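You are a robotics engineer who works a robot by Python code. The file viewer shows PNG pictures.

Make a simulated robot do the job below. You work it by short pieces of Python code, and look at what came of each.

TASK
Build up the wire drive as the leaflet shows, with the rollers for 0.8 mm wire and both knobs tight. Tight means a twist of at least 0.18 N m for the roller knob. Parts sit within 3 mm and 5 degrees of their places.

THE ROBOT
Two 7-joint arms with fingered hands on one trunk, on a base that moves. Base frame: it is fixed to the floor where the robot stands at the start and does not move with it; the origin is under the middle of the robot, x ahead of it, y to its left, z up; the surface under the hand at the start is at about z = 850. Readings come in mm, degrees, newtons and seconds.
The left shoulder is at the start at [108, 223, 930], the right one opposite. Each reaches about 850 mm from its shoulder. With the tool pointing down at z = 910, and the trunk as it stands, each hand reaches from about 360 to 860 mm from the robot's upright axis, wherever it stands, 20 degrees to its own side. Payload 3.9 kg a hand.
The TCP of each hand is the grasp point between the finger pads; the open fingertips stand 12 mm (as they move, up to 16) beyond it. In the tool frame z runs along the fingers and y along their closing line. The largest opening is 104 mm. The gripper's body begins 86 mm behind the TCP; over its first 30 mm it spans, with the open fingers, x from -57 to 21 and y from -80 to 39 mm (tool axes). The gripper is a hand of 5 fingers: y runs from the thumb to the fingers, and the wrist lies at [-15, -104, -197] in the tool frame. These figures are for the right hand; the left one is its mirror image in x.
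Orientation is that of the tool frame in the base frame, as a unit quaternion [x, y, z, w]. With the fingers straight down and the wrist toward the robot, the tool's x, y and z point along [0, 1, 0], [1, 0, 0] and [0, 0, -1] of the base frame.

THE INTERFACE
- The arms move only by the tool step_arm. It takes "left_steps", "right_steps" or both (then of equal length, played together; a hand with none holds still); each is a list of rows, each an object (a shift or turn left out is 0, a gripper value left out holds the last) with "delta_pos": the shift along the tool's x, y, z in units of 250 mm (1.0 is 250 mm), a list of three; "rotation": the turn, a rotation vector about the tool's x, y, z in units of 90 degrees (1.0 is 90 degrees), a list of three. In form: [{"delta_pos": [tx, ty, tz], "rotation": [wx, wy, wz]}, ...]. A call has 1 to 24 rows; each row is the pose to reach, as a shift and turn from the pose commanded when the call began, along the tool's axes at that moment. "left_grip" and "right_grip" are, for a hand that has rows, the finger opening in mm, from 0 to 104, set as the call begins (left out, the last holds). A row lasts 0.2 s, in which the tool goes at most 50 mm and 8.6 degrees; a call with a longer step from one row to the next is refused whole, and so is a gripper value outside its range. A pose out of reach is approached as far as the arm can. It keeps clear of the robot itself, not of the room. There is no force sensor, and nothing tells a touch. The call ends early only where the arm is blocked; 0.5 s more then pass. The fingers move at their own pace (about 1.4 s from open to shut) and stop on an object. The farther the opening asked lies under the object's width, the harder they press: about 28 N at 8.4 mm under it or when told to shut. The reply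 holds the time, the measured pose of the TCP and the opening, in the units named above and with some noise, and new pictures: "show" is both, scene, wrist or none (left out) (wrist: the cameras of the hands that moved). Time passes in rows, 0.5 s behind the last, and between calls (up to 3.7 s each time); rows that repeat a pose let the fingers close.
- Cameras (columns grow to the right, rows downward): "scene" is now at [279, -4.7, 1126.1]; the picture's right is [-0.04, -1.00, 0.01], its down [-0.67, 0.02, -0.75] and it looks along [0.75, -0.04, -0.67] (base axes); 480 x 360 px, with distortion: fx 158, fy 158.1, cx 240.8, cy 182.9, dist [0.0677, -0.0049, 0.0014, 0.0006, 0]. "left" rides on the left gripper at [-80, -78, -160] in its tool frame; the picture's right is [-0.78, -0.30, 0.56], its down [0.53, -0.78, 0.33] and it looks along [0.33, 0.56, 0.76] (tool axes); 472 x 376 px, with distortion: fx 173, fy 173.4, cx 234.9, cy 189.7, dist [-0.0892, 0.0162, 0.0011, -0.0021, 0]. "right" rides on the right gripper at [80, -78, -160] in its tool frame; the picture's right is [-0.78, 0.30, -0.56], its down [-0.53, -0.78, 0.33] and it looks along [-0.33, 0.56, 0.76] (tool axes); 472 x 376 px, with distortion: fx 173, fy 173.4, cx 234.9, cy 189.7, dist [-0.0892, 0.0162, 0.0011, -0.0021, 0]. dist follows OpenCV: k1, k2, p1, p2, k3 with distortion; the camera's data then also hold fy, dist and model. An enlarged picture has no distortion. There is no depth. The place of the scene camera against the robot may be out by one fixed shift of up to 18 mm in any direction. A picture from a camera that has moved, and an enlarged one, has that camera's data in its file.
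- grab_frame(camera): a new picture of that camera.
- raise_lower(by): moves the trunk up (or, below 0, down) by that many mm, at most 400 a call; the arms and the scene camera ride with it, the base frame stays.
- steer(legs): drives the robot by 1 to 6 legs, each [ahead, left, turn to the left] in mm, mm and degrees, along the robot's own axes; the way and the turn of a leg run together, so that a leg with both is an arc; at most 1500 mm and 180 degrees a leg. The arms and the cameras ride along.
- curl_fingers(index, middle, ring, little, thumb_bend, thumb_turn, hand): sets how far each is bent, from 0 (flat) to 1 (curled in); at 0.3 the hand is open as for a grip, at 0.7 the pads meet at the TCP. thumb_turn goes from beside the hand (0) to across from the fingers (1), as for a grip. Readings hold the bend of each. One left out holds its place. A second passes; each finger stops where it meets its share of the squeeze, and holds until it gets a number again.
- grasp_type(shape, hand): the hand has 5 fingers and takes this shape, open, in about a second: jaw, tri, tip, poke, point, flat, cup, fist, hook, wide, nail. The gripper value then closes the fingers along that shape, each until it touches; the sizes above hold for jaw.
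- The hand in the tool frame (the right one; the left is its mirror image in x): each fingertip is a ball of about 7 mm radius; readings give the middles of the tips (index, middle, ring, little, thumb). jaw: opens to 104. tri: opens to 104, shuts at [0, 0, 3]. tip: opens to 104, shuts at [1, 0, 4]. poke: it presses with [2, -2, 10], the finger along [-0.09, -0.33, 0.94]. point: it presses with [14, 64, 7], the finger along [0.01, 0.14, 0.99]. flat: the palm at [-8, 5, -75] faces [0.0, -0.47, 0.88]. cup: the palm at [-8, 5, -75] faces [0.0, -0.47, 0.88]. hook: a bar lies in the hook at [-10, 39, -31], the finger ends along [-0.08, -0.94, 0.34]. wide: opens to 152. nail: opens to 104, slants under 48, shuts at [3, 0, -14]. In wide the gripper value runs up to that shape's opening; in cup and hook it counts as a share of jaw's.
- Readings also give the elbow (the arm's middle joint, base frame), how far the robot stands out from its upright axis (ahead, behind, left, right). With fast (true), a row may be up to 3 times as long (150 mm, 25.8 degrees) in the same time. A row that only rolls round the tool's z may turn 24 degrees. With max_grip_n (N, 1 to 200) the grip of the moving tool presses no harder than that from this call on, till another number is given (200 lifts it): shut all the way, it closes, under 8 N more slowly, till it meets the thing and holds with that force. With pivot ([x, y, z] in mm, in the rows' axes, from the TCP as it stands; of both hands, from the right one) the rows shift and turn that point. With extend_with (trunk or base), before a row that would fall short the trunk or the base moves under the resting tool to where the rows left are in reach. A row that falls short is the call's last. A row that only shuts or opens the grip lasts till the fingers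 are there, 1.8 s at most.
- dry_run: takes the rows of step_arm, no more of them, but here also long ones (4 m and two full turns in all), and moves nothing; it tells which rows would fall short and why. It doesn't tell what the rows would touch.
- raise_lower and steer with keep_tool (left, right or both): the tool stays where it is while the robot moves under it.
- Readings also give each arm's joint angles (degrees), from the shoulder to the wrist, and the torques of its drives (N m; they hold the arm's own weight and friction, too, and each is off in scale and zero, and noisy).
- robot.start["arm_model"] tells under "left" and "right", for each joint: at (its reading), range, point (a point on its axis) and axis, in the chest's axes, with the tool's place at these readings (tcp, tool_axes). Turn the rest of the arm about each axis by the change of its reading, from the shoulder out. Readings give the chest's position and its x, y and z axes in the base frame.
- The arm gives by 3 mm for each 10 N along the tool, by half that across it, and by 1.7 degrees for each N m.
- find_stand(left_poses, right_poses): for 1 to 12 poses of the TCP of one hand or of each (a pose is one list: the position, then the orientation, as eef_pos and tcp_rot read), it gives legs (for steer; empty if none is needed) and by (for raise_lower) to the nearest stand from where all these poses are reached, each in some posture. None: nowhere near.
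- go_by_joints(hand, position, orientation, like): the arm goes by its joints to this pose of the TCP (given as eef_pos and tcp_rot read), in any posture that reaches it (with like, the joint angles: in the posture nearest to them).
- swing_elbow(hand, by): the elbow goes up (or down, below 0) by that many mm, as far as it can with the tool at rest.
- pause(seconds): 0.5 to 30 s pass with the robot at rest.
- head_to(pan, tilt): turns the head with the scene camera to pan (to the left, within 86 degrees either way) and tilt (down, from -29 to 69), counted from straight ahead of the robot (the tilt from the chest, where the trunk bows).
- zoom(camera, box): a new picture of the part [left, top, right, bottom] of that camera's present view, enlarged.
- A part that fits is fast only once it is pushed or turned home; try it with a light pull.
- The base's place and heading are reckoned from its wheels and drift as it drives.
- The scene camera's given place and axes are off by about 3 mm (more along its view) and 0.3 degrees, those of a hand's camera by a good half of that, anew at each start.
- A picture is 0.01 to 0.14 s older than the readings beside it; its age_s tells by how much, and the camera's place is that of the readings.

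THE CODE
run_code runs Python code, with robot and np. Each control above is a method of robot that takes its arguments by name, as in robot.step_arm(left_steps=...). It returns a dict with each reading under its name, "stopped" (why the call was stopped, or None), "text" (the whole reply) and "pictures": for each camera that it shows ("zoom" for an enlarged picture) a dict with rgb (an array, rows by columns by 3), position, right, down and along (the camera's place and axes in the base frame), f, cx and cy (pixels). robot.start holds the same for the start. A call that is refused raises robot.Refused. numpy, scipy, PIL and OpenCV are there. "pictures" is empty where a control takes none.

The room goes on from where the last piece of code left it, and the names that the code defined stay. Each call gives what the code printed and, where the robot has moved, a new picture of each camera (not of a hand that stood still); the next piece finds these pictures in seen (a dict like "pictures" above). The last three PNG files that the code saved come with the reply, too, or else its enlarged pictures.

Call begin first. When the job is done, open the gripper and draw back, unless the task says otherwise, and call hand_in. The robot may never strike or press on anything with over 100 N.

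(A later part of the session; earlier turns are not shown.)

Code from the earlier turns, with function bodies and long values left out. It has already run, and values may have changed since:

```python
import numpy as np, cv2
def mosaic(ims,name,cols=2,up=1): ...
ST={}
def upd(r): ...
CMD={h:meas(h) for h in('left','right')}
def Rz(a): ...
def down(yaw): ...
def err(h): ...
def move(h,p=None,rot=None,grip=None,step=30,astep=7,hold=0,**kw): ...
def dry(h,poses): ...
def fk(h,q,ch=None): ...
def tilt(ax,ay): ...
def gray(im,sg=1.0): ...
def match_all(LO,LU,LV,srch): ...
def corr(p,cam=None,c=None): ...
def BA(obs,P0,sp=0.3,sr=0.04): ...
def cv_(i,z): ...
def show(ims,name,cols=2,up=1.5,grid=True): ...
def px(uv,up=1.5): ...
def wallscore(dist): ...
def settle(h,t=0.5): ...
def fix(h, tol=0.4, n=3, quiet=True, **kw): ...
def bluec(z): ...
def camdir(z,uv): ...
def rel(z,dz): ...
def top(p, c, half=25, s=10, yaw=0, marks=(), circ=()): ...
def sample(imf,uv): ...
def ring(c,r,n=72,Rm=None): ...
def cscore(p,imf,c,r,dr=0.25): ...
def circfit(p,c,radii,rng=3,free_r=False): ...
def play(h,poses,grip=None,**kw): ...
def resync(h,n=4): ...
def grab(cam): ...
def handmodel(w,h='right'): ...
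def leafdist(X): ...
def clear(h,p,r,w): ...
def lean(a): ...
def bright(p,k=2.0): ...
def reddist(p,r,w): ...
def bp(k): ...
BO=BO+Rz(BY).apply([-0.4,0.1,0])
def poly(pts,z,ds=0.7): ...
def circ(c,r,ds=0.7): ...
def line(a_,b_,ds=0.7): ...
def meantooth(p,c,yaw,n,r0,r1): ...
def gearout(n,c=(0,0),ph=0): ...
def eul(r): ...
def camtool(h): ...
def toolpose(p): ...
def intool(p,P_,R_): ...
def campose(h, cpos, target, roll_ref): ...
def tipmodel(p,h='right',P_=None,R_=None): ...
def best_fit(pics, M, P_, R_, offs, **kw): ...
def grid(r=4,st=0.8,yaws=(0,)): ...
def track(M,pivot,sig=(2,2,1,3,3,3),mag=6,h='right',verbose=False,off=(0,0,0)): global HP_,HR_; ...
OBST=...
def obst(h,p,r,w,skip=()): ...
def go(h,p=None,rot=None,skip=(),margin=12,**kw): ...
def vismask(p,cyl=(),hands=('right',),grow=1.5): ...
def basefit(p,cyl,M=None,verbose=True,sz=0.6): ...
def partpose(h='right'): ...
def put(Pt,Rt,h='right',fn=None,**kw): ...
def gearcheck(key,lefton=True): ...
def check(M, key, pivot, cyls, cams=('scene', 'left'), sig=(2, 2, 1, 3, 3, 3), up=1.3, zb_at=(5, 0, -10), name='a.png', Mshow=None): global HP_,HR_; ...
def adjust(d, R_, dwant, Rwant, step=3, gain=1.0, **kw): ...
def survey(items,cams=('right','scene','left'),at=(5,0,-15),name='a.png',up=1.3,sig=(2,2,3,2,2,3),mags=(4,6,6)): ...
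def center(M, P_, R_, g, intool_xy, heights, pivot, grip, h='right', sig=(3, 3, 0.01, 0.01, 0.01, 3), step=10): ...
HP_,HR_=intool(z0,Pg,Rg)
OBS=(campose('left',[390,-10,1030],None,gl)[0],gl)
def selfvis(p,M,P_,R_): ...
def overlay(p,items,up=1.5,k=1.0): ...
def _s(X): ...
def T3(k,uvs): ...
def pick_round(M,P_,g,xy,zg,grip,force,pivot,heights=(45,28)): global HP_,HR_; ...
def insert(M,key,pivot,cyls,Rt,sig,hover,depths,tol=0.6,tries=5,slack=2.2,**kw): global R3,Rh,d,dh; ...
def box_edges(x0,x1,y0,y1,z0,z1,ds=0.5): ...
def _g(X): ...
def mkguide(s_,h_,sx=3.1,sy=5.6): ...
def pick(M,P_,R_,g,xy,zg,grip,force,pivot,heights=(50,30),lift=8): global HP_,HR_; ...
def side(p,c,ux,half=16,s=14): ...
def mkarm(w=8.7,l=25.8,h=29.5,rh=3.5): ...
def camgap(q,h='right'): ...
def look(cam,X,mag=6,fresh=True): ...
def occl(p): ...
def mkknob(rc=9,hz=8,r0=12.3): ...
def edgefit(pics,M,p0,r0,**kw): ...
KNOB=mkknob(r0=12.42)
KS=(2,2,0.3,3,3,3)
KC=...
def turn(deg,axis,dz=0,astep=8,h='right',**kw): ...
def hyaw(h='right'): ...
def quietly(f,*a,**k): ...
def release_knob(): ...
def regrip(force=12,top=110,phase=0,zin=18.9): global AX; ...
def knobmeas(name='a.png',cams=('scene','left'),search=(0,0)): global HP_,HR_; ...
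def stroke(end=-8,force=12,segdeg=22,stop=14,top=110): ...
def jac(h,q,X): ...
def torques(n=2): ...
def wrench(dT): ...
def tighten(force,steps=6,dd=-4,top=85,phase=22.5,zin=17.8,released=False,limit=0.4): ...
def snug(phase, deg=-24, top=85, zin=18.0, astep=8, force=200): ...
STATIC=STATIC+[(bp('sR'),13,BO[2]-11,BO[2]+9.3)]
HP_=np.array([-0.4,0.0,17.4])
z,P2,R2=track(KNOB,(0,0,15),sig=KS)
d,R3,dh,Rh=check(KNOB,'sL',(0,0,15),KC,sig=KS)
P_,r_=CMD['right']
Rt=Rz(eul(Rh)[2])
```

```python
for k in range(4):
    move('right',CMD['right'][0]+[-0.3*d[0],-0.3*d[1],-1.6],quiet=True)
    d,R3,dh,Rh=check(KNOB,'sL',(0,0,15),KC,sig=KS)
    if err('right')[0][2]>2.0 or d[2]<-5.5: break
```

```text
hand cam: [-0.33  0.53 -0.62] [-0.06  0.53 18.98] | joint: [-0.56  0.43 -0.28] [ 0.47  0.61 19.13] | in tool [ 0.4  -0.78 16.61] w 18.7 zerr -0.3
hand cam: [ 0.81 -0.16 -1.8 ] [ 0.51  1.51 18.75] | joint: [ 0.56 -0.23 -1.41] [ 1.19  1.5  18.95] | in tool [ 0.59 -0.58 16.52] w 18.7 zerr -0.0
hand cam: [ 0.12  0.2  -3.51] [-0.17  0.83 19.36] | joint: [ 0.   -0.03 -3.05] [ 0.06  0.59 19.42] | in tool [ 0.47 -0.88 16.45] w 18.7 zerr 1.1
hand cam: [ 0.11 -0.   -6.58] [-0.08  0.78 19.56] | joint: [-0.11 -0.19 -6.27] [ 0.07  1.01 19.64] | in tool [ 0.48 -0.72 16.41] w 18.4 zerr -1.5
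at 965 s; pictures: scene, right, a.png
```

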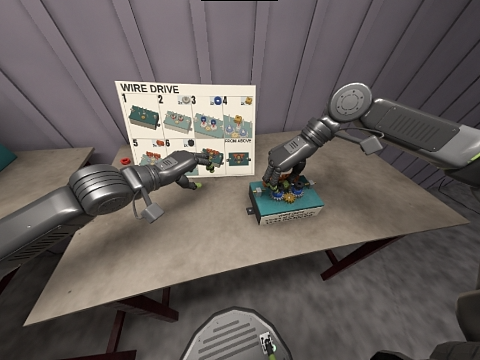

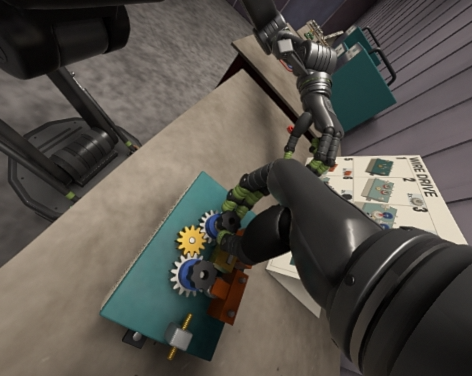

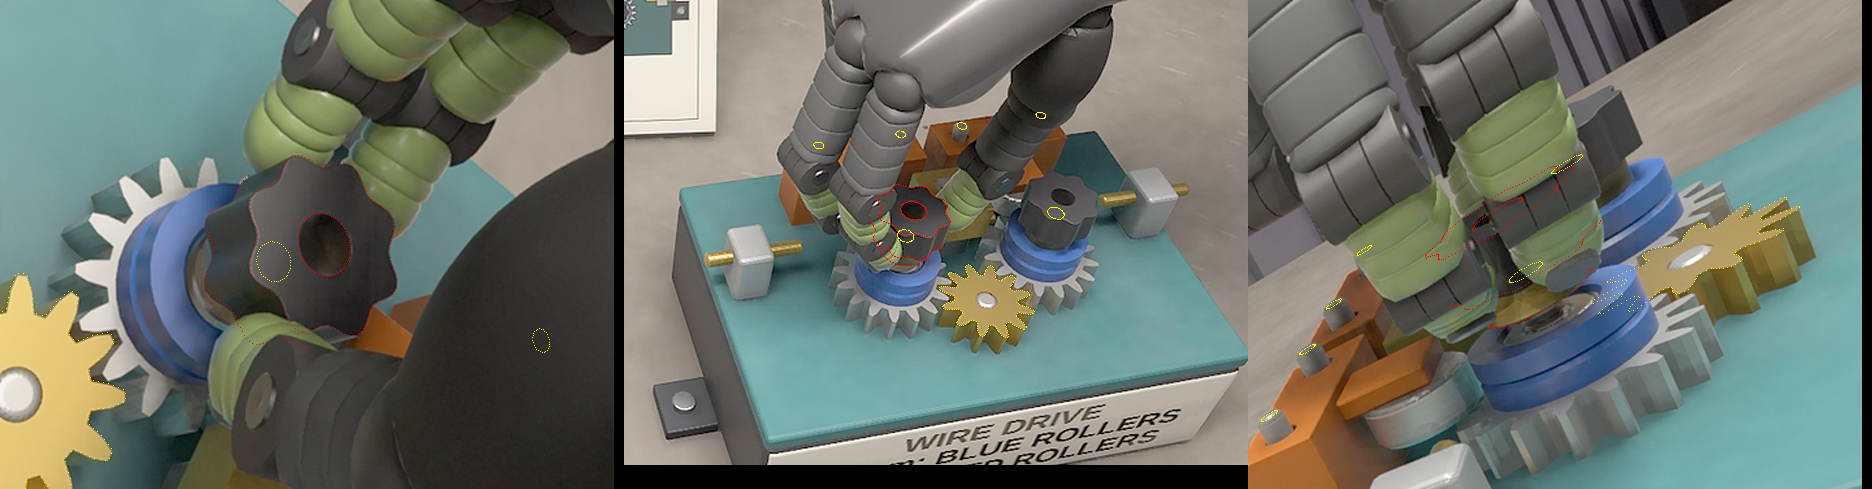

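```python
move('right',CMD['right'][0]+[0,0,-1.2],quiet=True)
d,R3,dh,Rh=check(KNOB,'sL',(0,0,15),KC,sig=KS)
AX=CMD['right'][0]+CMD['right'][1].apply(HP_)-d/2*np.array([1,1,0]);print(AX,bp('sL'))
for k in range(3):
    turn(-37,AX,dz=-0.25)
    d,R3,dh,Rh=check(KNOB,'sL',(0,0,15),KC,sig=KS);print(hyaw(),err('right'),ST['right_elbow'])
```

```text
hand cam: [-0.35 -0.52 -5.22] [-0.4   0.82 19.84] | joint: [-0.22  0.13 -5.95] [ 0.26  0.75 20.01] | in tool [ 0.32 -0.75 16.38] w 18.5 zerr -0.4
[ 525.5  -266.27  937.66] [ 524.94 -265.96  943.26]
hand cam: [-0.49 -0.16 -5.3 ] [  0.     0.89 -14.27] | joint: [-0.1  -0.25 -6.24] [ -0.97   0.38 -13.85] | in tool [ 0.05 -0.91 16.31] w 18.2 zerr -0.3
72.47804932603839 (array([ 0.19, -0.18, -0.3 ]), array([0.17, 0.1 , 0.16])) [372.0, -640.1, 1098.9]
hand cam: [-0.89  0.26 -5.39] [ -0.3    0.88 -51.88] | joint: [-0.09 -0.03 -6.31] [ -0.21  -0.06 -52.38] | in tool [ 0.76 -1.69 16.26] w 18.0 zerr -0.0
35.47804932603838 (array([ 0.62, -0.28, -0.05]), array([ 0.72, -0.11, -0.14])) [381.4, -633.9, 1107.0]
hand cam: [-0.11  0.44 -6.12] [ -0.34   0.93 -88.83] | joint: [ 0.14  0.   -6.51] [  0.09   0.03 -88.89] | in tool [ 0.52 -1.87 16.26] w 16.7 zerr 0.3
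-1.5219506739616269 (array([0.19, 0.12, 0.3 ]), array([ 0.35, -0.32,  0.07])) [434.1, -578.4, 1122.0]
at 969 s; pictures: scene, right, a.png
```

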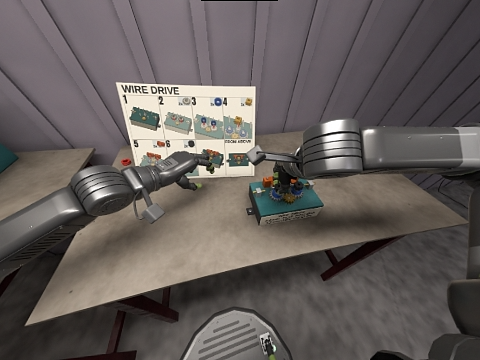

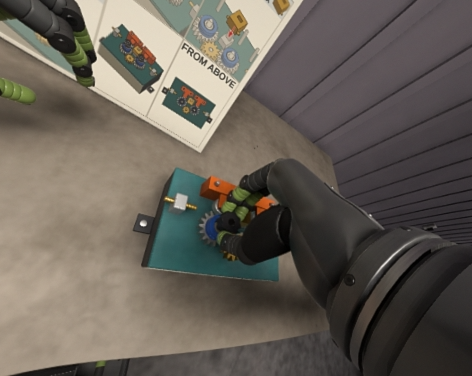

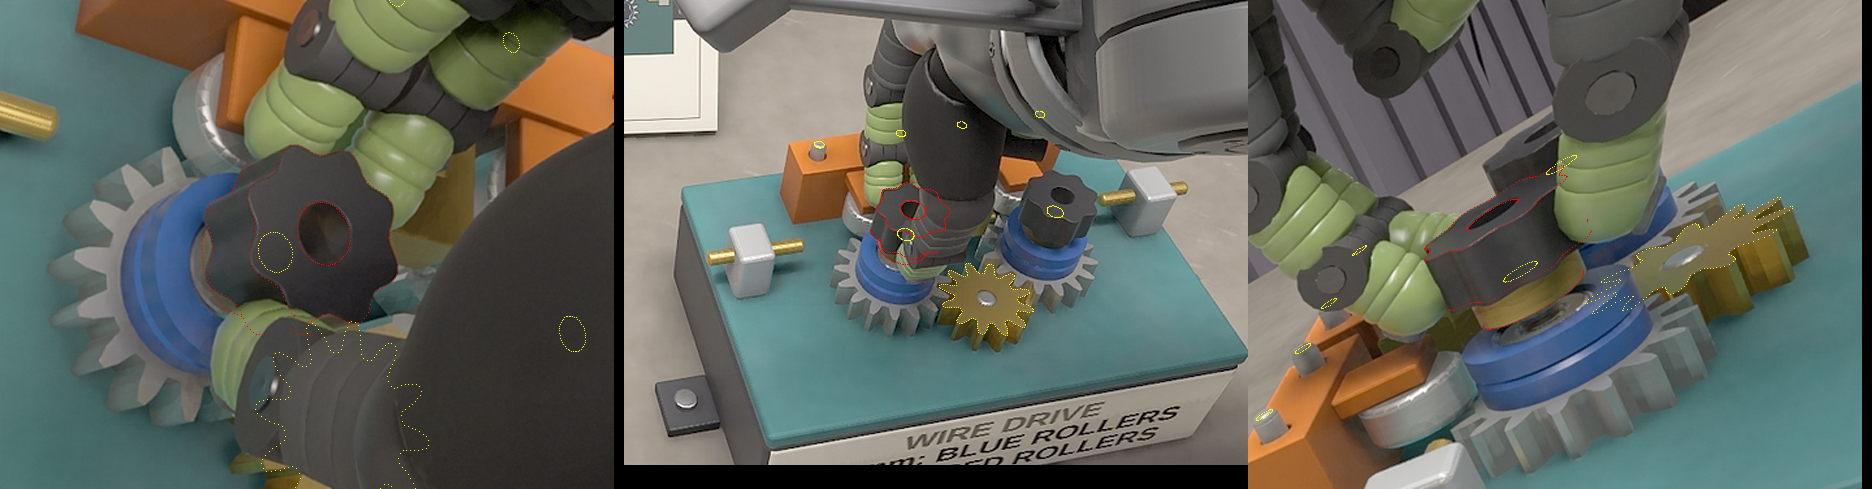

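```python
KN=dict(key='sL',z=-6.5,yaw=eul(Rh)[2],total=0)
for i in range(3):
    lag=stroke()
    if lag>14: break
```

```text
start 91 w 18.6 intool [ 0.2 -1.1 17.8] lag 14.5 | z -6.45 total -9 w 18.1 err [-0.7 -0.5 -1.3]
at 979 s; pictures: scene, right, a.png
```

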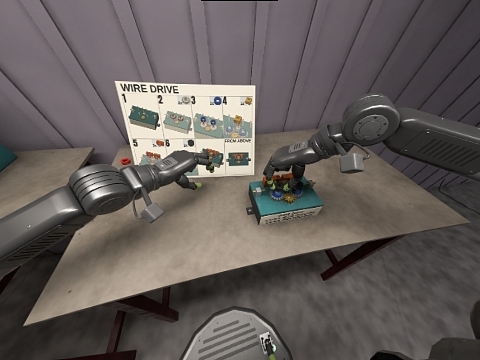

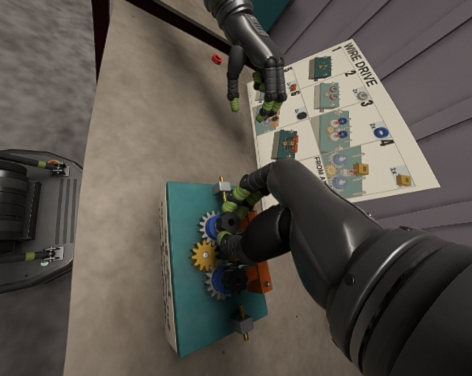

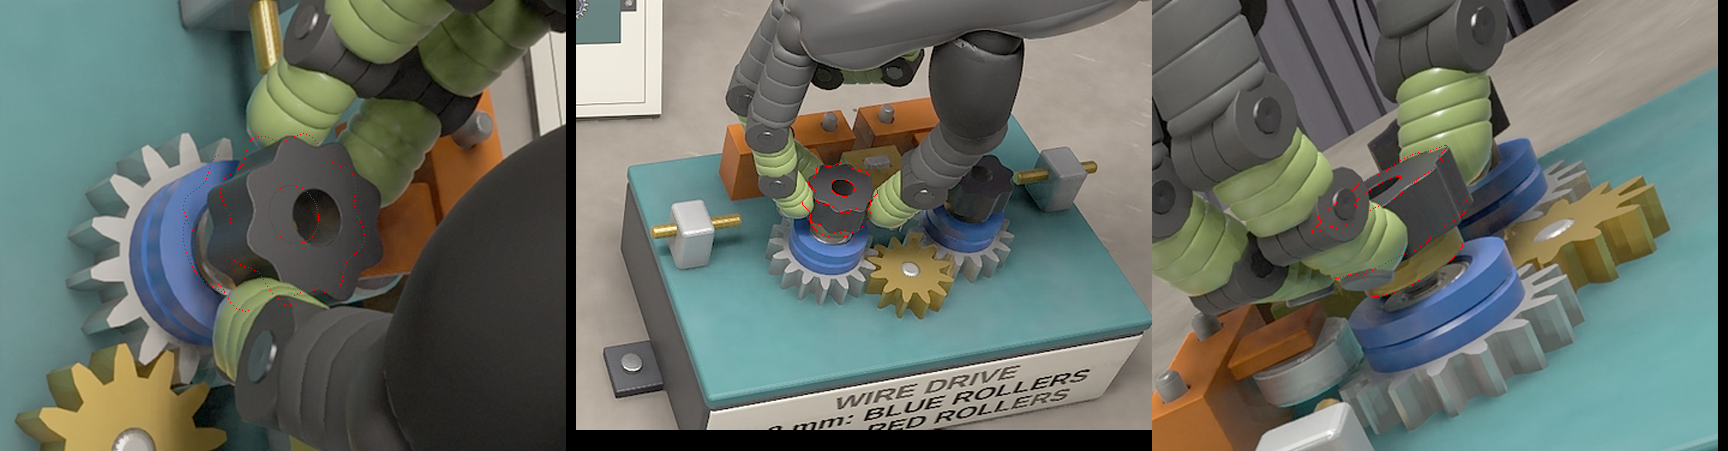

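```python
zb=look('right',bp((5,0,-10)),3)
cyl=STATIC+[(bp(KN['key']),13,BO[2]+KN['z'],BO[2]+KN['z']+20)]
Pb,Rb=basefit(zb,cyl,verbose=True);print(Pb-BO,eul(Rb))
def knobmeas(name='a.png',cams=('scene','left'),search=(0,0)):
    global HP_,HR_
    if np.isscalar(search): search=(-search,search)
    z=look('right',bp(KN['key'])+[0,0,KN['z']+14],6)
    S_=bp(KN['key']);c0=circfit(z,S_+[0,0,KN['z']+20],[4.4],3.6);P_=c0-[0,0,20]
    cyl=STATIC+[(bp(KN['key']),13,BO[2]+KN['z'],BO[2]+KN['z']+20)]
    offs=[np.array([x,y,0,w]) for x in(-.5,0,.5) for y in(-.5,0,.5) for w in np.arange(search[0],search[1]+.1,2.5)]
    P2,R2=quietly(best_fit,z,KNOB,P_,Rz(KN['yaw']),offs,sig=(1,1,.3,1,1,5),pivot=(0,0,15),masks=[vismask(z,grow=-1)])
    pics=[z];mk=[];ov=[overlay(z,[(KNOB,P2,R2)],1.2)] if name else []
    for cam in cams:
        c=look(cam,(P_+bp((0,0,-5)))/2,6);Pc,Rc_=basefit(c,cyl,verbose=False,sz=0.5);c2=dict(c);c2['position']=c['position']+BO-Pc;pics.append(c2);mk.append(vismask(c2,grow=0))
    if cams:
        P3,R3=edgefit(pics[1:],KNOB,S_+[0,0,KN['z']],Rz(eul(R2)[2]),sig=(.3,.3,2,.1,.1,.3),masks=mk,verbose=False,ranges=(1.5,1,.6,.4));KN['z']=P3[2]-S_[2]
        if name: ov+=[overlay(p,[(KNOB,P3,R3)],1.2) for p in pics[1:]]
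    dy=(eul(R2)[2]-KN['yaw']+180)%360-180;KN['yaw']+=dy;KN['total']+=dy;KN['off']=(P2-S_)[:2].round(1)
    HP_,HR_=intool(z,P2,R2)
    if name: mosaic(ov,name,len(ov))
    return dy
print(knobmeas(search=(-22.5,10)),KN,HP_,hyaw())
```

```text
fit n 102 of 426 inl 34 med 0.37 dx [-1.54 -0.02 -0.07 -0.    0.    0.01]
[-1.54 -0.02 -0.07] [-0.    0.   13.18]
-9.621048902221872 {'key': 'sL', 'z': np.float64(-6.496970346203398), 'yaw': np.float64(-107.81235790692524), 'total': np.float64(-18.98617934097224), 'off': array([2.1, 0. ])} [-0.82 -1.02 18.75] 71.33905714723758
at 979 s; pictures: a.png
```

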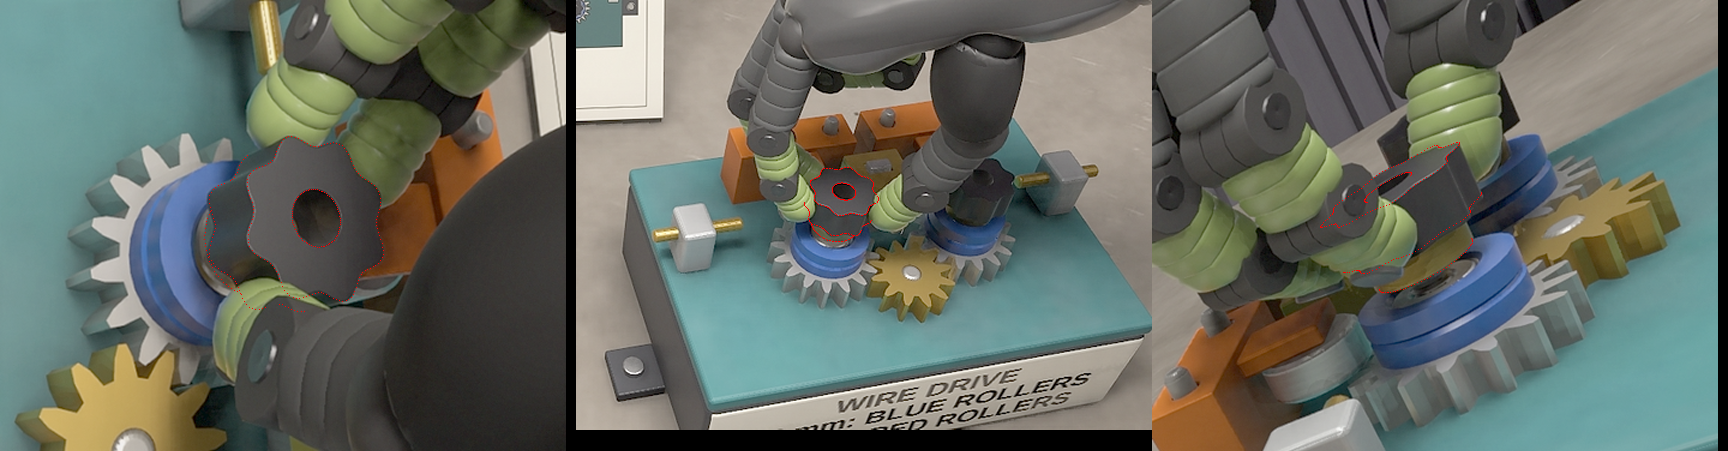

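```python
for i in range(4):
    lag=stroke()
    if lag>14: break
```

```text
start 72 w 20.3 intool [-1.4 -0.8 18.9] lag 4.5 3.5 3.8 4.6 | z -6.81 total -95 w 17.9 err [-1.2  2.1 -0.3]
start 86 w 19.9 intool [ 0.9 -2.4 18.1] lag 0.5 0.0 1.3 5.2 4.8 | z -7.13 total -184 w 16.9 err [-1.   0.5 -1. ]
start 87 w 19.7 intool [-0.2 -0.  20.2] lag 0.0 -0.0 2.4 2.6 -0.4 | z -7.47 total -281 w 18.6 err [-1.9  0.2 -1.5]
start 80 w 15.7 intool [-0.1 -1.  20.8] lag 1.3 1.6 1.4 0.4 1.6 | z -7.83 total -367 w 16.1 err [-1.1  0.7 -0.5]
at 1033 s; pictures: scene, right, a.png
```

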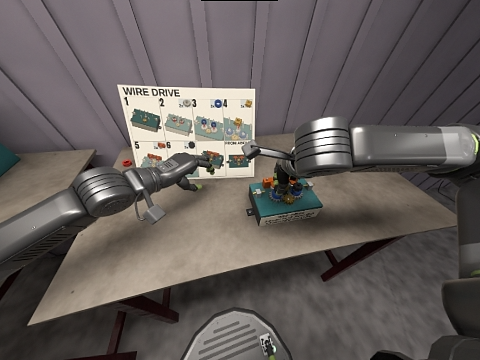

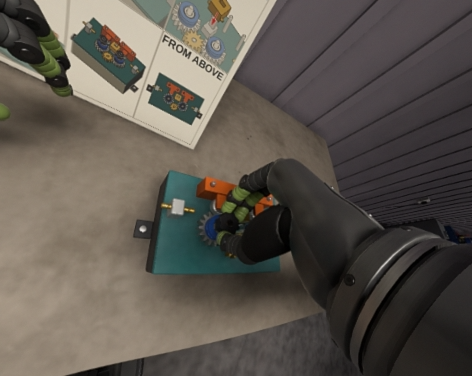

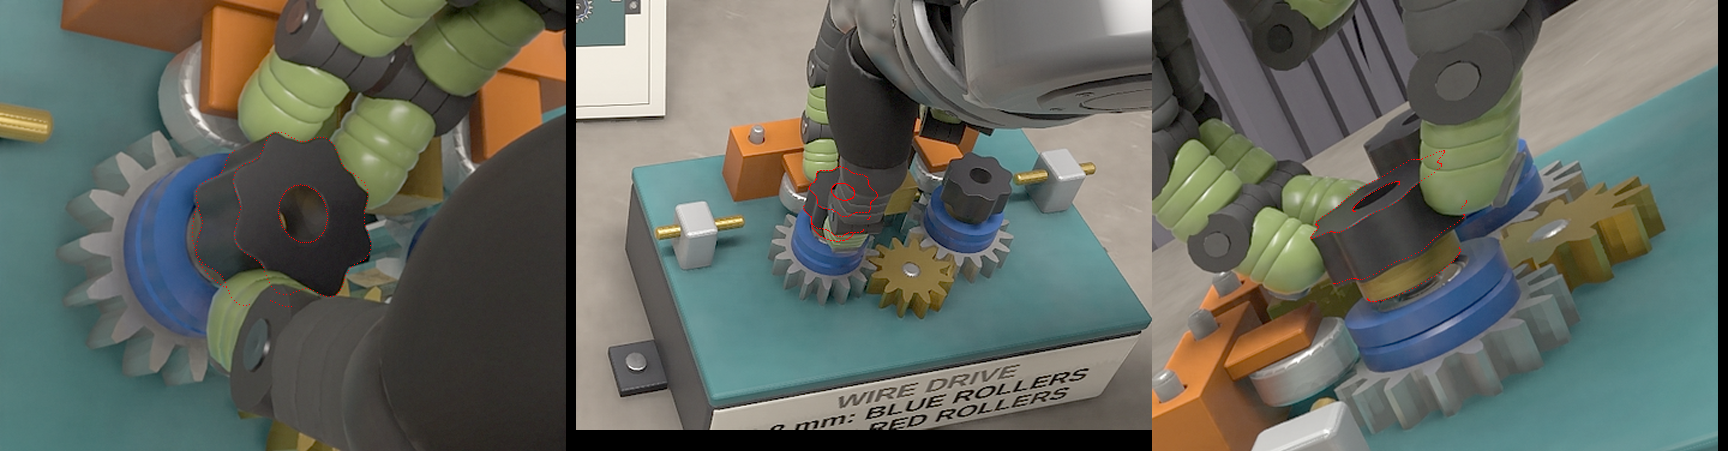

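```python
def stroke(end=-8,force=12,segdeg=22,stop=14,top=110,zin=17.8):
    release_knob();y0=regrip(force,top,0,zin);msg='start %.0f w %.1f intool %s lag'%(y0,ST['right_width'],HP_.round(1));lag=0
    seg=int(np.ceil((y0-end)/segdeg))
    for k in range(seg):
        dd=(end-y0)/seg;turn(dd,AX,dz=dd/360*1.25);KN['yaw']+=dd;KN['total']+=dd
        lag+=knobmeas(None,search=(-7.5,-dd+2.5),cams=());msg+=' %.1f'%lag
        if lag>stop: break
    knobmeas(search=2.5)
    print(msg,'| z %.2f total %.0f w %.1f'%(KN['z'],KN['total'],ST['right_width']),'err',err('right')[0].round(1),'elbow',ST['right_elbow']);return lag
for i in range(5):
    lag=stroke()
    if lag>14: break
```

```text
start 84 w 17.3 intool [-0.1 -0.1 18.5] lag -0.0 0.1 -0.1 0.2 -1.1 | z -8.17 total -460 w 17.4 err [-1.5  0.6 -1.4] elbow [445.9, -565.4, 1120.8]
start 81 w 19.0 intool [ 0.  -1.7 18.1] lag 3.5 3.2 3.0 1.7 3.3 | z -8.30 total -547 w 17.3 err [-2.   0.7 -1.9] elbow [444.6, -565.4, 1121.4]
start 84 w 17.3 intool [-0.1 -1.1 16.8] lag 1.5 1.9 5.2 4.4 8.4 | z -8.48 total -632 w 16.9 err [-1.3  1.3 -1.3] elbow [448.1, -566.9, 1123.4]
start 89 w 15.7 intool [-0.5 -1.5 17.4] lag 1.1 1.5 2.6 1.2 1.8 | z -8.93 total -727 w 15.6 err [-2.1  1.  -1.1] elbow [449.0, -568.6, 1120.3]
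start 84 w 17.7 intool [-2.3 -0.7 17.2] lag 2.1 2.4 2.9 3.1 4.2 | z -9.02 total -815 w 18.1 err [-1.3  2.  -2.5] elbow [447.1, -565.1, 1120.1]
at 1103 s; pictures: scene, right, a.png
```

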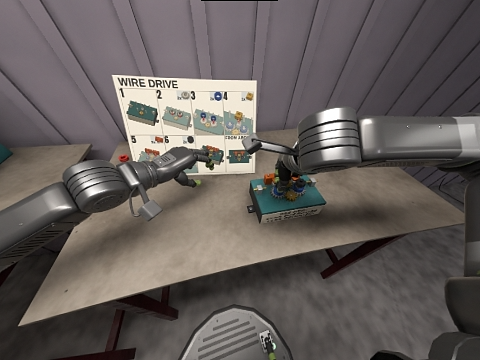

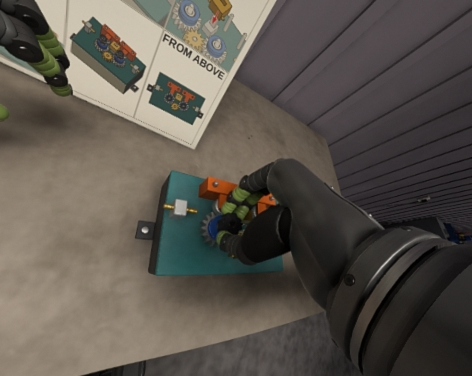

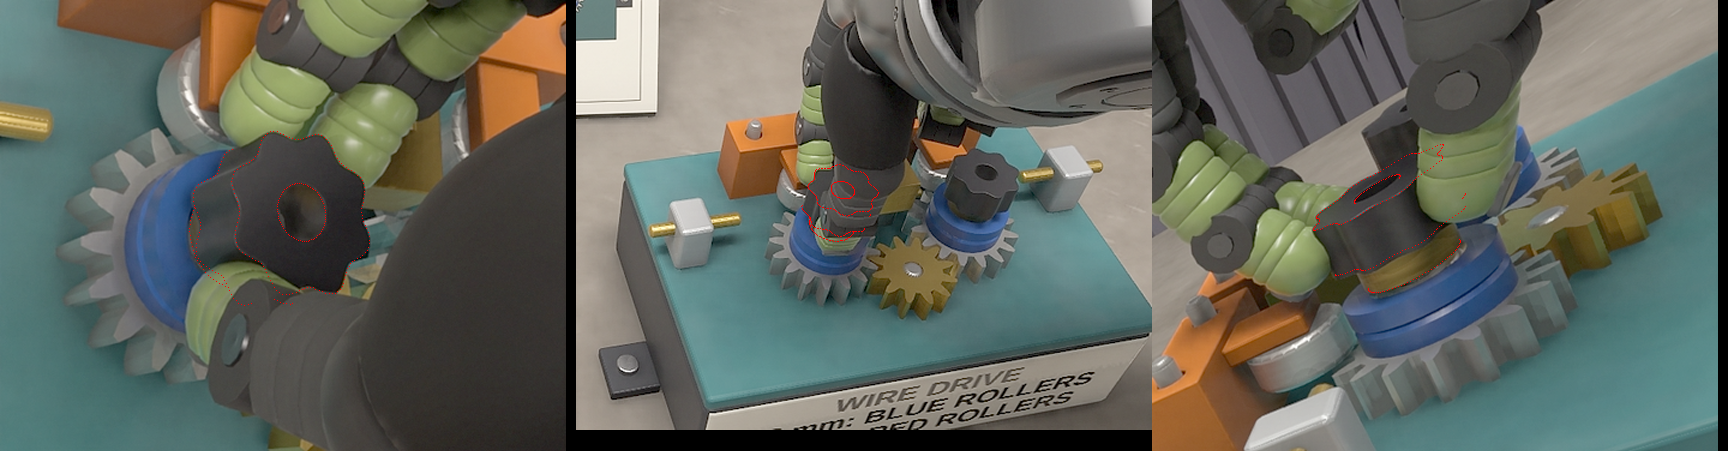

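```python
for i in range(5):
    lag=stroke(zin=18.3)
    if lag>14: break
```

```text
start 86 w 17.1 intool [ 1.  -1.  16.5] lag 3.0 1.3 1.3 2.0 2.4 | z -9.54 total -907 w 17.2 err [-1.6 -0.8 -1.9] elbow [450.4, -567.2, 1117.0]
start 85 w 21.1 intool [-0.6 -0.7 18.2] lag 5.3 5.7 4.4 3.9 4.7 | z -9.89 total -994 w 19.7 err [-1.3  2.4 -0.9] elbow [447.8, -565.3, 1115.6]
start 87 w 17.9 intool [ 0.2 -1.2 17.8] lag 2.3 3.8 1.3 2.7 3.1 | z -10.15 total -1086 w 17.3 err [-2.4 -0.1 -1.7] elbow [450.2, -566.6, 1111.8]
start 86 w 19.2 intool [-1.2 -0.8 18.9] lag 5.5 5.1 6.0 6.9 8.1 | z -10.46 total -1171 w 16.8 err [-1.2  1.4 -1. ] elbow [451.8, -565.8, 1116.9]
start 90 w 17.4 intool [-0.3 -1.  17.8] lag 4.8 2.5 11.6 29.4 | z -10.71 total -1220 w 16.5 err [-2.3 -1.7 -3.1] elbow [420.6, -604.2, 1102.0]
at 1172 s; pictures: scene, right, a.png
```

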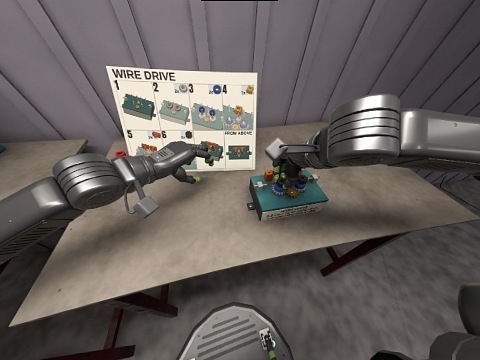

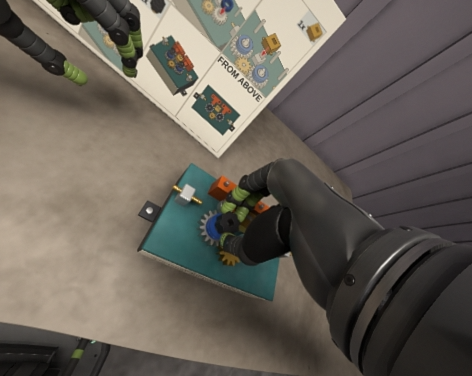

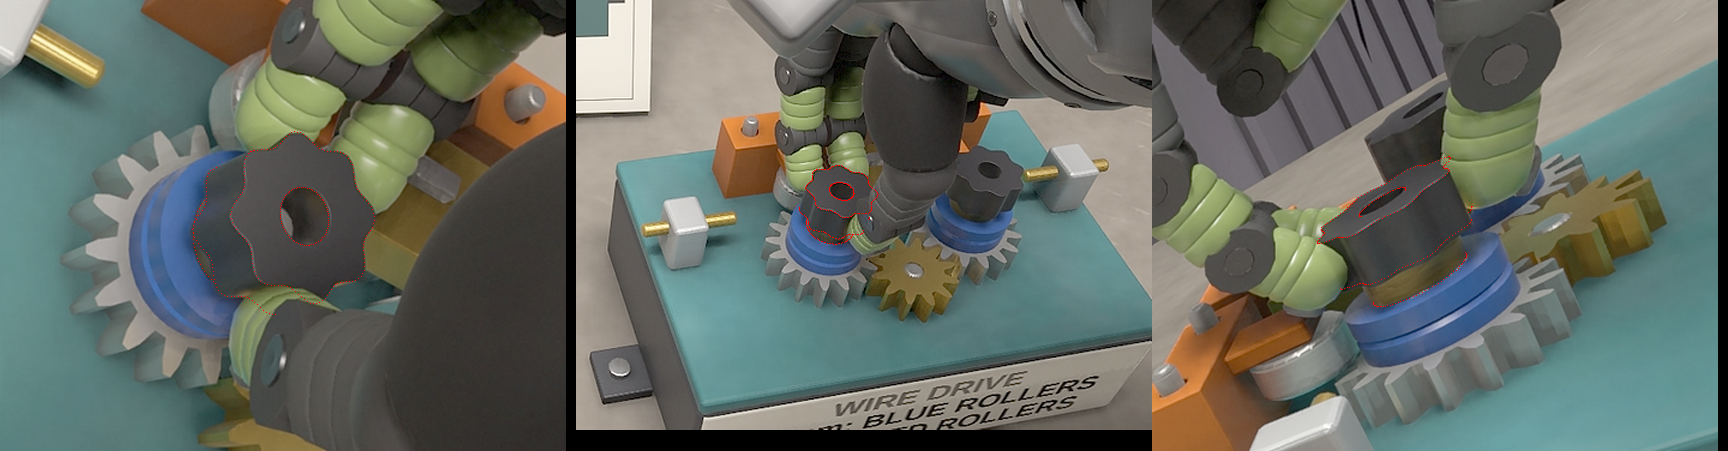

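```python
release_knob();knobmeas(None,cams=(),search=7.5);print(KN, ST['chest'] if 'chest' in ST else [k for k in ST if 'chest' in k])
K_seat=KN['yaw']
tighten(200,steps=5,dd=-6,phase=0,zin=18.3,released=True,limit=0.5)
```

```text
{'key': 'sL', 'z': np.float64(-10.70898170906014), 'yaw': np.float64(-1310.4226011451833), 'total': np.float64(-1221.5964225792304), 'off': array([-0.6, -0.2])} ['chest position', 'chest axes']
grip 16.3 [-1.4 -1.4 18.8] yaw 85 knob 0.2 F [ 0.6 -1.   0.7] twist 0.03
hand -6 knob 0.5 w 14.6 dT [ 0.76 -0.75  0.74 -0.8  -0.11  0.4  -0.03] F [1.5 0.9 1.6] twist 0.04 tips [  8.5  12.9   3.7  -9.6  14.1   3.9  -1.3 -18.    3.8]
hand -12 knob -0.6 w 13.0 dT [0.39 0.13 0.7  0.23 0.35 0.32 0.14] F [-1.2  0.8  2.1] twist -0.08 tips [ 12.3  13.9   3.5 -11.8  10.5   3.    0.4 -16.2   2.2]
hand -18 knob 5.3 w 11.2 dT [ 0.49 -2.19  1.39  0.69  0.58  0.72  0.3 ] F [-1.9  3.7  2.3] twist -0.18 tips [ 10.8  14.6   4.   -5.7  10.    3.2   2.1 -17.3   3.2]
hand -24 knob 0.1 w 13.8 dT [ 0.17 -3.03  0.64  3.56  2.37  0.78  0.49] F [-9.9  5.3  3. ] twist -0.08 tips [  0.7  15.6   4.  -10.    8.2   1.6   1.9 -15.8   1.9]
hand -30 knob 13.5 w 12.3 dT [-0.27 -3.79  0.07  4.11  2.35  1.22  0.49] F [-9.4  7.9  1. ] twist -0.06 tips [  7.2  15.8   4.2  -9.    8.8   2.2  -4.1 -16.6   1.5]
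after release: knob 16.1 z -10.64
at 1203 s; pictures: scene, right, a.png, b.png
```

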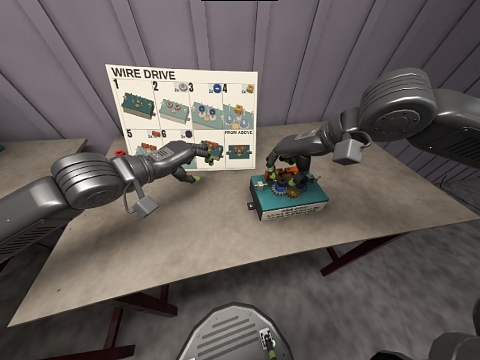

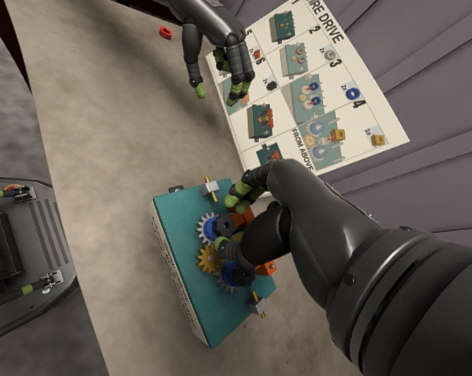

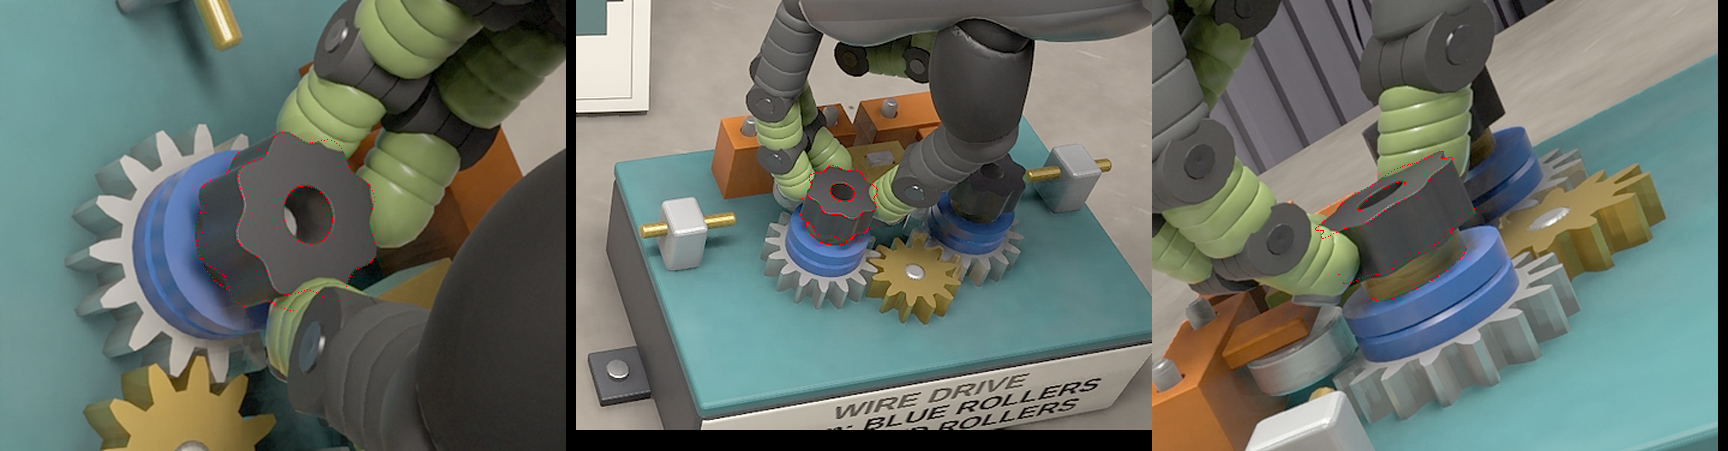

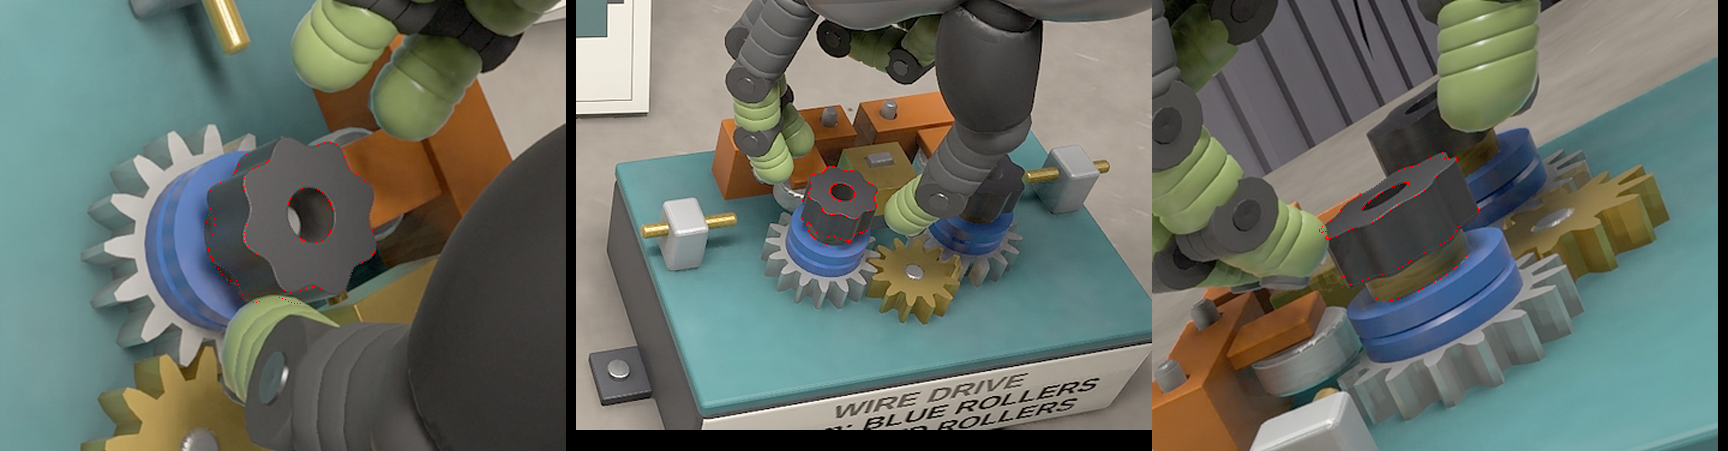

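```python
q=ST['right_joint angles'];J=jac('right',q,fk('right',q)[0]);print(q);print(J.round(3))
def kyaw(search=(-15,15)):
    return knobmeas(None,cams=(),search=search)
def tips(): return np.array(ST['right_fingertips'])[[0,1,4]].ravel()
def logline(tag,base=None):
    T=np.array(ST['right_joint torques']);s=''
    if base is not None:
        w,sd=wrench(T-base);s='F %s twist %.2f dT7 %.2f'%(w[:3].round(1),w[5],(T-base)[6])
    print(tag,'knob %.1f w %.1f'%(KN['yaw']-K_seat,ST['right_width']),'it',HP_[:2].round(1),'tips',tips(),s)
kyaw((-22,22));logline('free')
y0=regrip(12,85,0,18.3);logline('grip %.0f'%y0)
for k in range(8):
    turn(-5,AX);kyaw();logline('hand %d'%(-5*(k+1)))
    if ST['right_width']<10: break
knobmeas(search=2.5)
```

```text
[108.3, 74.0, -80.0, 131.4, 92.0, -67.8, 21.9]
[[ 0.1   0.03  0.35  0.27 -0.96 -0.  ]
 [ 0.1  -0.31  0.    0.17  0.05 -0.98]
 [ 0.08  0.07  0.34  0.52 -0.85  0.05]
 [-0.34  0.1  -0.1  -0.31 -0.14  0.94]
 [-0.21  0.06 -0.02  0.25  0.94  0.22]
 [ 0.04  0.19  0.1   0.93 -0.3   0.22]
 [-0.02  0.03  0.01  0.35  0.49 -0.8 ]]
free knob 16.2 w 33.2 it [-1.9 -1.3] tips [  9.1  23.3   4.   -9.   23.4   4.4   0.1 -24.5   3.1] 
grip 56 knob 16.3 w 19.6 it [-0.4 -1.6] tips [  8.7  15.3   3.5  -8.7  14.9   3.6   0.2 -19.5   3. ] 
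hand -5 knob 11.5 w 18.6 it [-0.4 -1.6] tips [  9.2  15.2   3.1  -9.   14.3   4.2   0.2 -19.5   3. ] 
hand -10 knob 6.8 w 17.9 it [ 0.1 -1.7] tips [  8.8  15.2   3.9  -9.   14.3   4.2   0.2 -19.5   3. ] 
hand -15 knob 2.7 w 17.9 it [-0.5 -1.2] tips [  8.8  15.2   3.9  -9.   14.3   4.2   0.2 -19.5   3. ] 
hand -20 knob -1.3 w 17.6 it [-0.7 -1.2] tips [  8.8  15.2   3.9  -9.   14.3   4.2   0.2 -19.5   3. ] 
hand -25 knob -4.6 w 16.9 it [-0.5 -1.9] tips [  9.1  13.9   4.1  -9.   14.3   4.2  -0.9 -19.4   2.9] 
hand -30 knob -7.5 w 17.5 it [-0.2 -1.8] tips [  9.1  13.9   4.1  -8.7  13.6   4.   -0.9 -19.4   2.9] 
hand -35 knob -11.0 w 16.7 it [ 0.3 -2.7] tips [  9.1  13.9   4.1  -8.7  13.6   4.   -0.9 -19.4   2.9] 
hand -40 knob -13.6 w 17.4 it [-0.2 -2.2] tips [  9.1  13.9   4.1  -8.7  13.6   4.   -0.9 -19.4   2.9]
at 1212 s; pictures: scene, right, a.png
```

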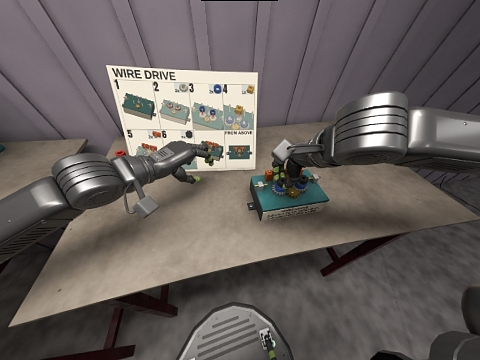

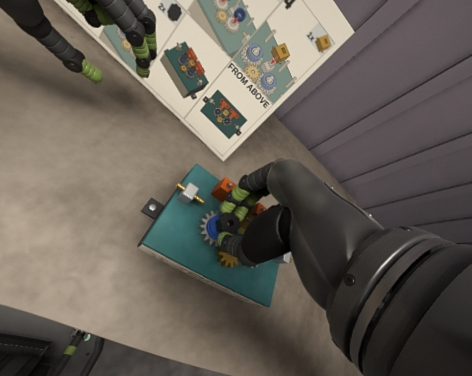

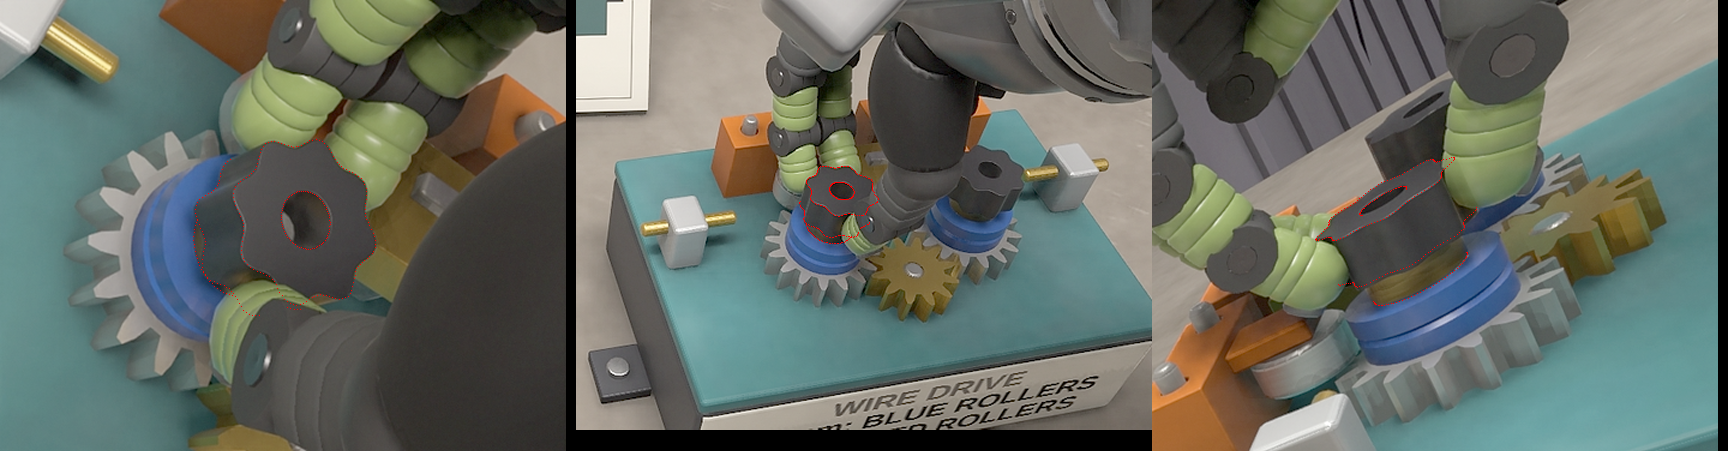

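```python
def tq(n=6):
    T=[]
    for i in range(n): upd(robot.pause(seconds=0.5));T.append(ST['right_joint torques'])
    return np.array(T)
for k in range(8,12):
    turn(-5,AX);kyaw();logline('hand %d'%(-5*(k+1)))
    if ST['right_width']<10: break
np.set_printoptions(suppress=True,linewidth=200)
A_=tq(8);print(A_);kyaw();logline('held');e0=err('right')
move('right',grip=34,hold=1,quiet=True)
B_=tq(8);print(B_);kyaw();logline('open');print(e0,err('right'))
dT=A_[3:].mean(0)-B_[3:].mean(0);print(dT,wrench(dT))
q=ST['right_joint angles'];J=jac('right',q,fk('right',q)[0]);print(q);print(J.round(3))
```

```text
hand -45 knob -21.4 w 17.5 it [ 0.5 -1.9] tips [  9.1  13.9   4.1  -8.7  13.6   4.    0.  -19.1   3.3] 
hand -50 knob -22.1 w 17.6 it [ 0.2 -2. ] tips [  9.1  13.9   4.1  -8.7  13.6   4.   -0.7 -18.8   2.4] 
hand -55 knob -21.9 w 17.6 it [ 0.2 -1.7] tips [  9.1  13.9   4.1  -8.7  13.6   4.   -2.4 -18.7   1.7] 
hand -60 knob -21.9 w 17.6 it [ 1.3 -1.8] tips [  9.1  13.9   4.1  -7.8  12.9   2.6  -1.2 -19.4   2.6] 
[[ 8.11 -2.43  5.64 -1.51 -0.61  0.53  0.15]
 [ 8.12 -2.54  5.36 -1.83 -0.62  0.6   0.17]
 [ 8.16 -2.13  5.57 -1.69 -0.6   0.59  0.23]
 [ 8.44 -2.2   5.6  -1.09 -0.62  0.64  0.21]
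 [ 8.41 -2.5   5.68 -1.98 -0.73  0.62  0.17]
 [ 8.74 -2.14  5.51 -1.53 -0.63  0.57  0.24]
 [ 8.58 -2.25  5.45 -1.51 -0.65  0.58  0.23]
 [ 8.23 -2.27  5.6  -1.63 -0.66  0.58  0.22]]
held knob -21.7 w 17.7 it [ 1.7 -2. ] tips [  9.1  13.9   4.1  -7.8  12.9   2.6  -1.2 -19.4   2.6] 
[[ 8.28 -1.19  4.95 -1.75 -0.62 -0.23 -0.1 ]
 [ 8.51 -1.05  4.65 -1.5  -0.6  -0.27 -0.14]
 [ 7.89 -1.42  5.21 -1.94 -0.62 -0.26 -0.08]
 [ 8.36 -1.39  5.21 -1.46 -0.66 -0.2  -0.08]
 [ 8.3  -1.25  5.2  -1.49 -0.6  -0.2  -0.12]
 [ 8.18 -0.91  5.28 -1.64 -0.64 -0.22 -0.06]
 [ 8.26 -1.26  5.32 -1.7  -0.58 -0.21 -0.06]
 [ 8.34 -1.42  4.88 -1.54 -0.61 -0.19 -0.12]]
open knob -21.0 w 34.7 it [ 0.5 -1.6] tips [  9.5  23.7   3.7  -7.7  24.    2.9   0.2 -24.4   3.1] 
(array([-1.97, -1.49, -2.53]), array([0.41, 0.07, 0.23])) (array([-1.67, -0.29, -2.23]), array([0.49, 0.14, 0.23]))
[ 0.19 -1.03  0.39  0.02 -0.04  0.8   0.3 ] (array([-0.27,  4.07, -0.  ,  0.01, -0.  , -0.2 ]), np.float64(0.09516826658919159))
[110.9, 58.0, -83.3, 139.3, 70.5, -102.0, 96.6]
[[ 0.11  0.03  0.35  0.27 -0.96 -0.  ]
 [ 0.09 -0.3   0.    0.21  0.06 -0.98]
 [ 0.07  0.12  0.3   0.73 -0.68  0.12]
 [-0.27  0.03 -0.08 -0.28 -0.15  0.95]
 [-0.2  -0.02 -0.1  -0.15  0.98  0.11]
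 [-0.02  0.22  0.    0.8   0.05  0.6 ]
 [ 0.01  0.03  0.01  0.6  -0.04 -0.8 ]]
at 1224 s; pictures: scene, right, 3285_zoom.png, 3295_zoom.png, 3306_zoom.png
```

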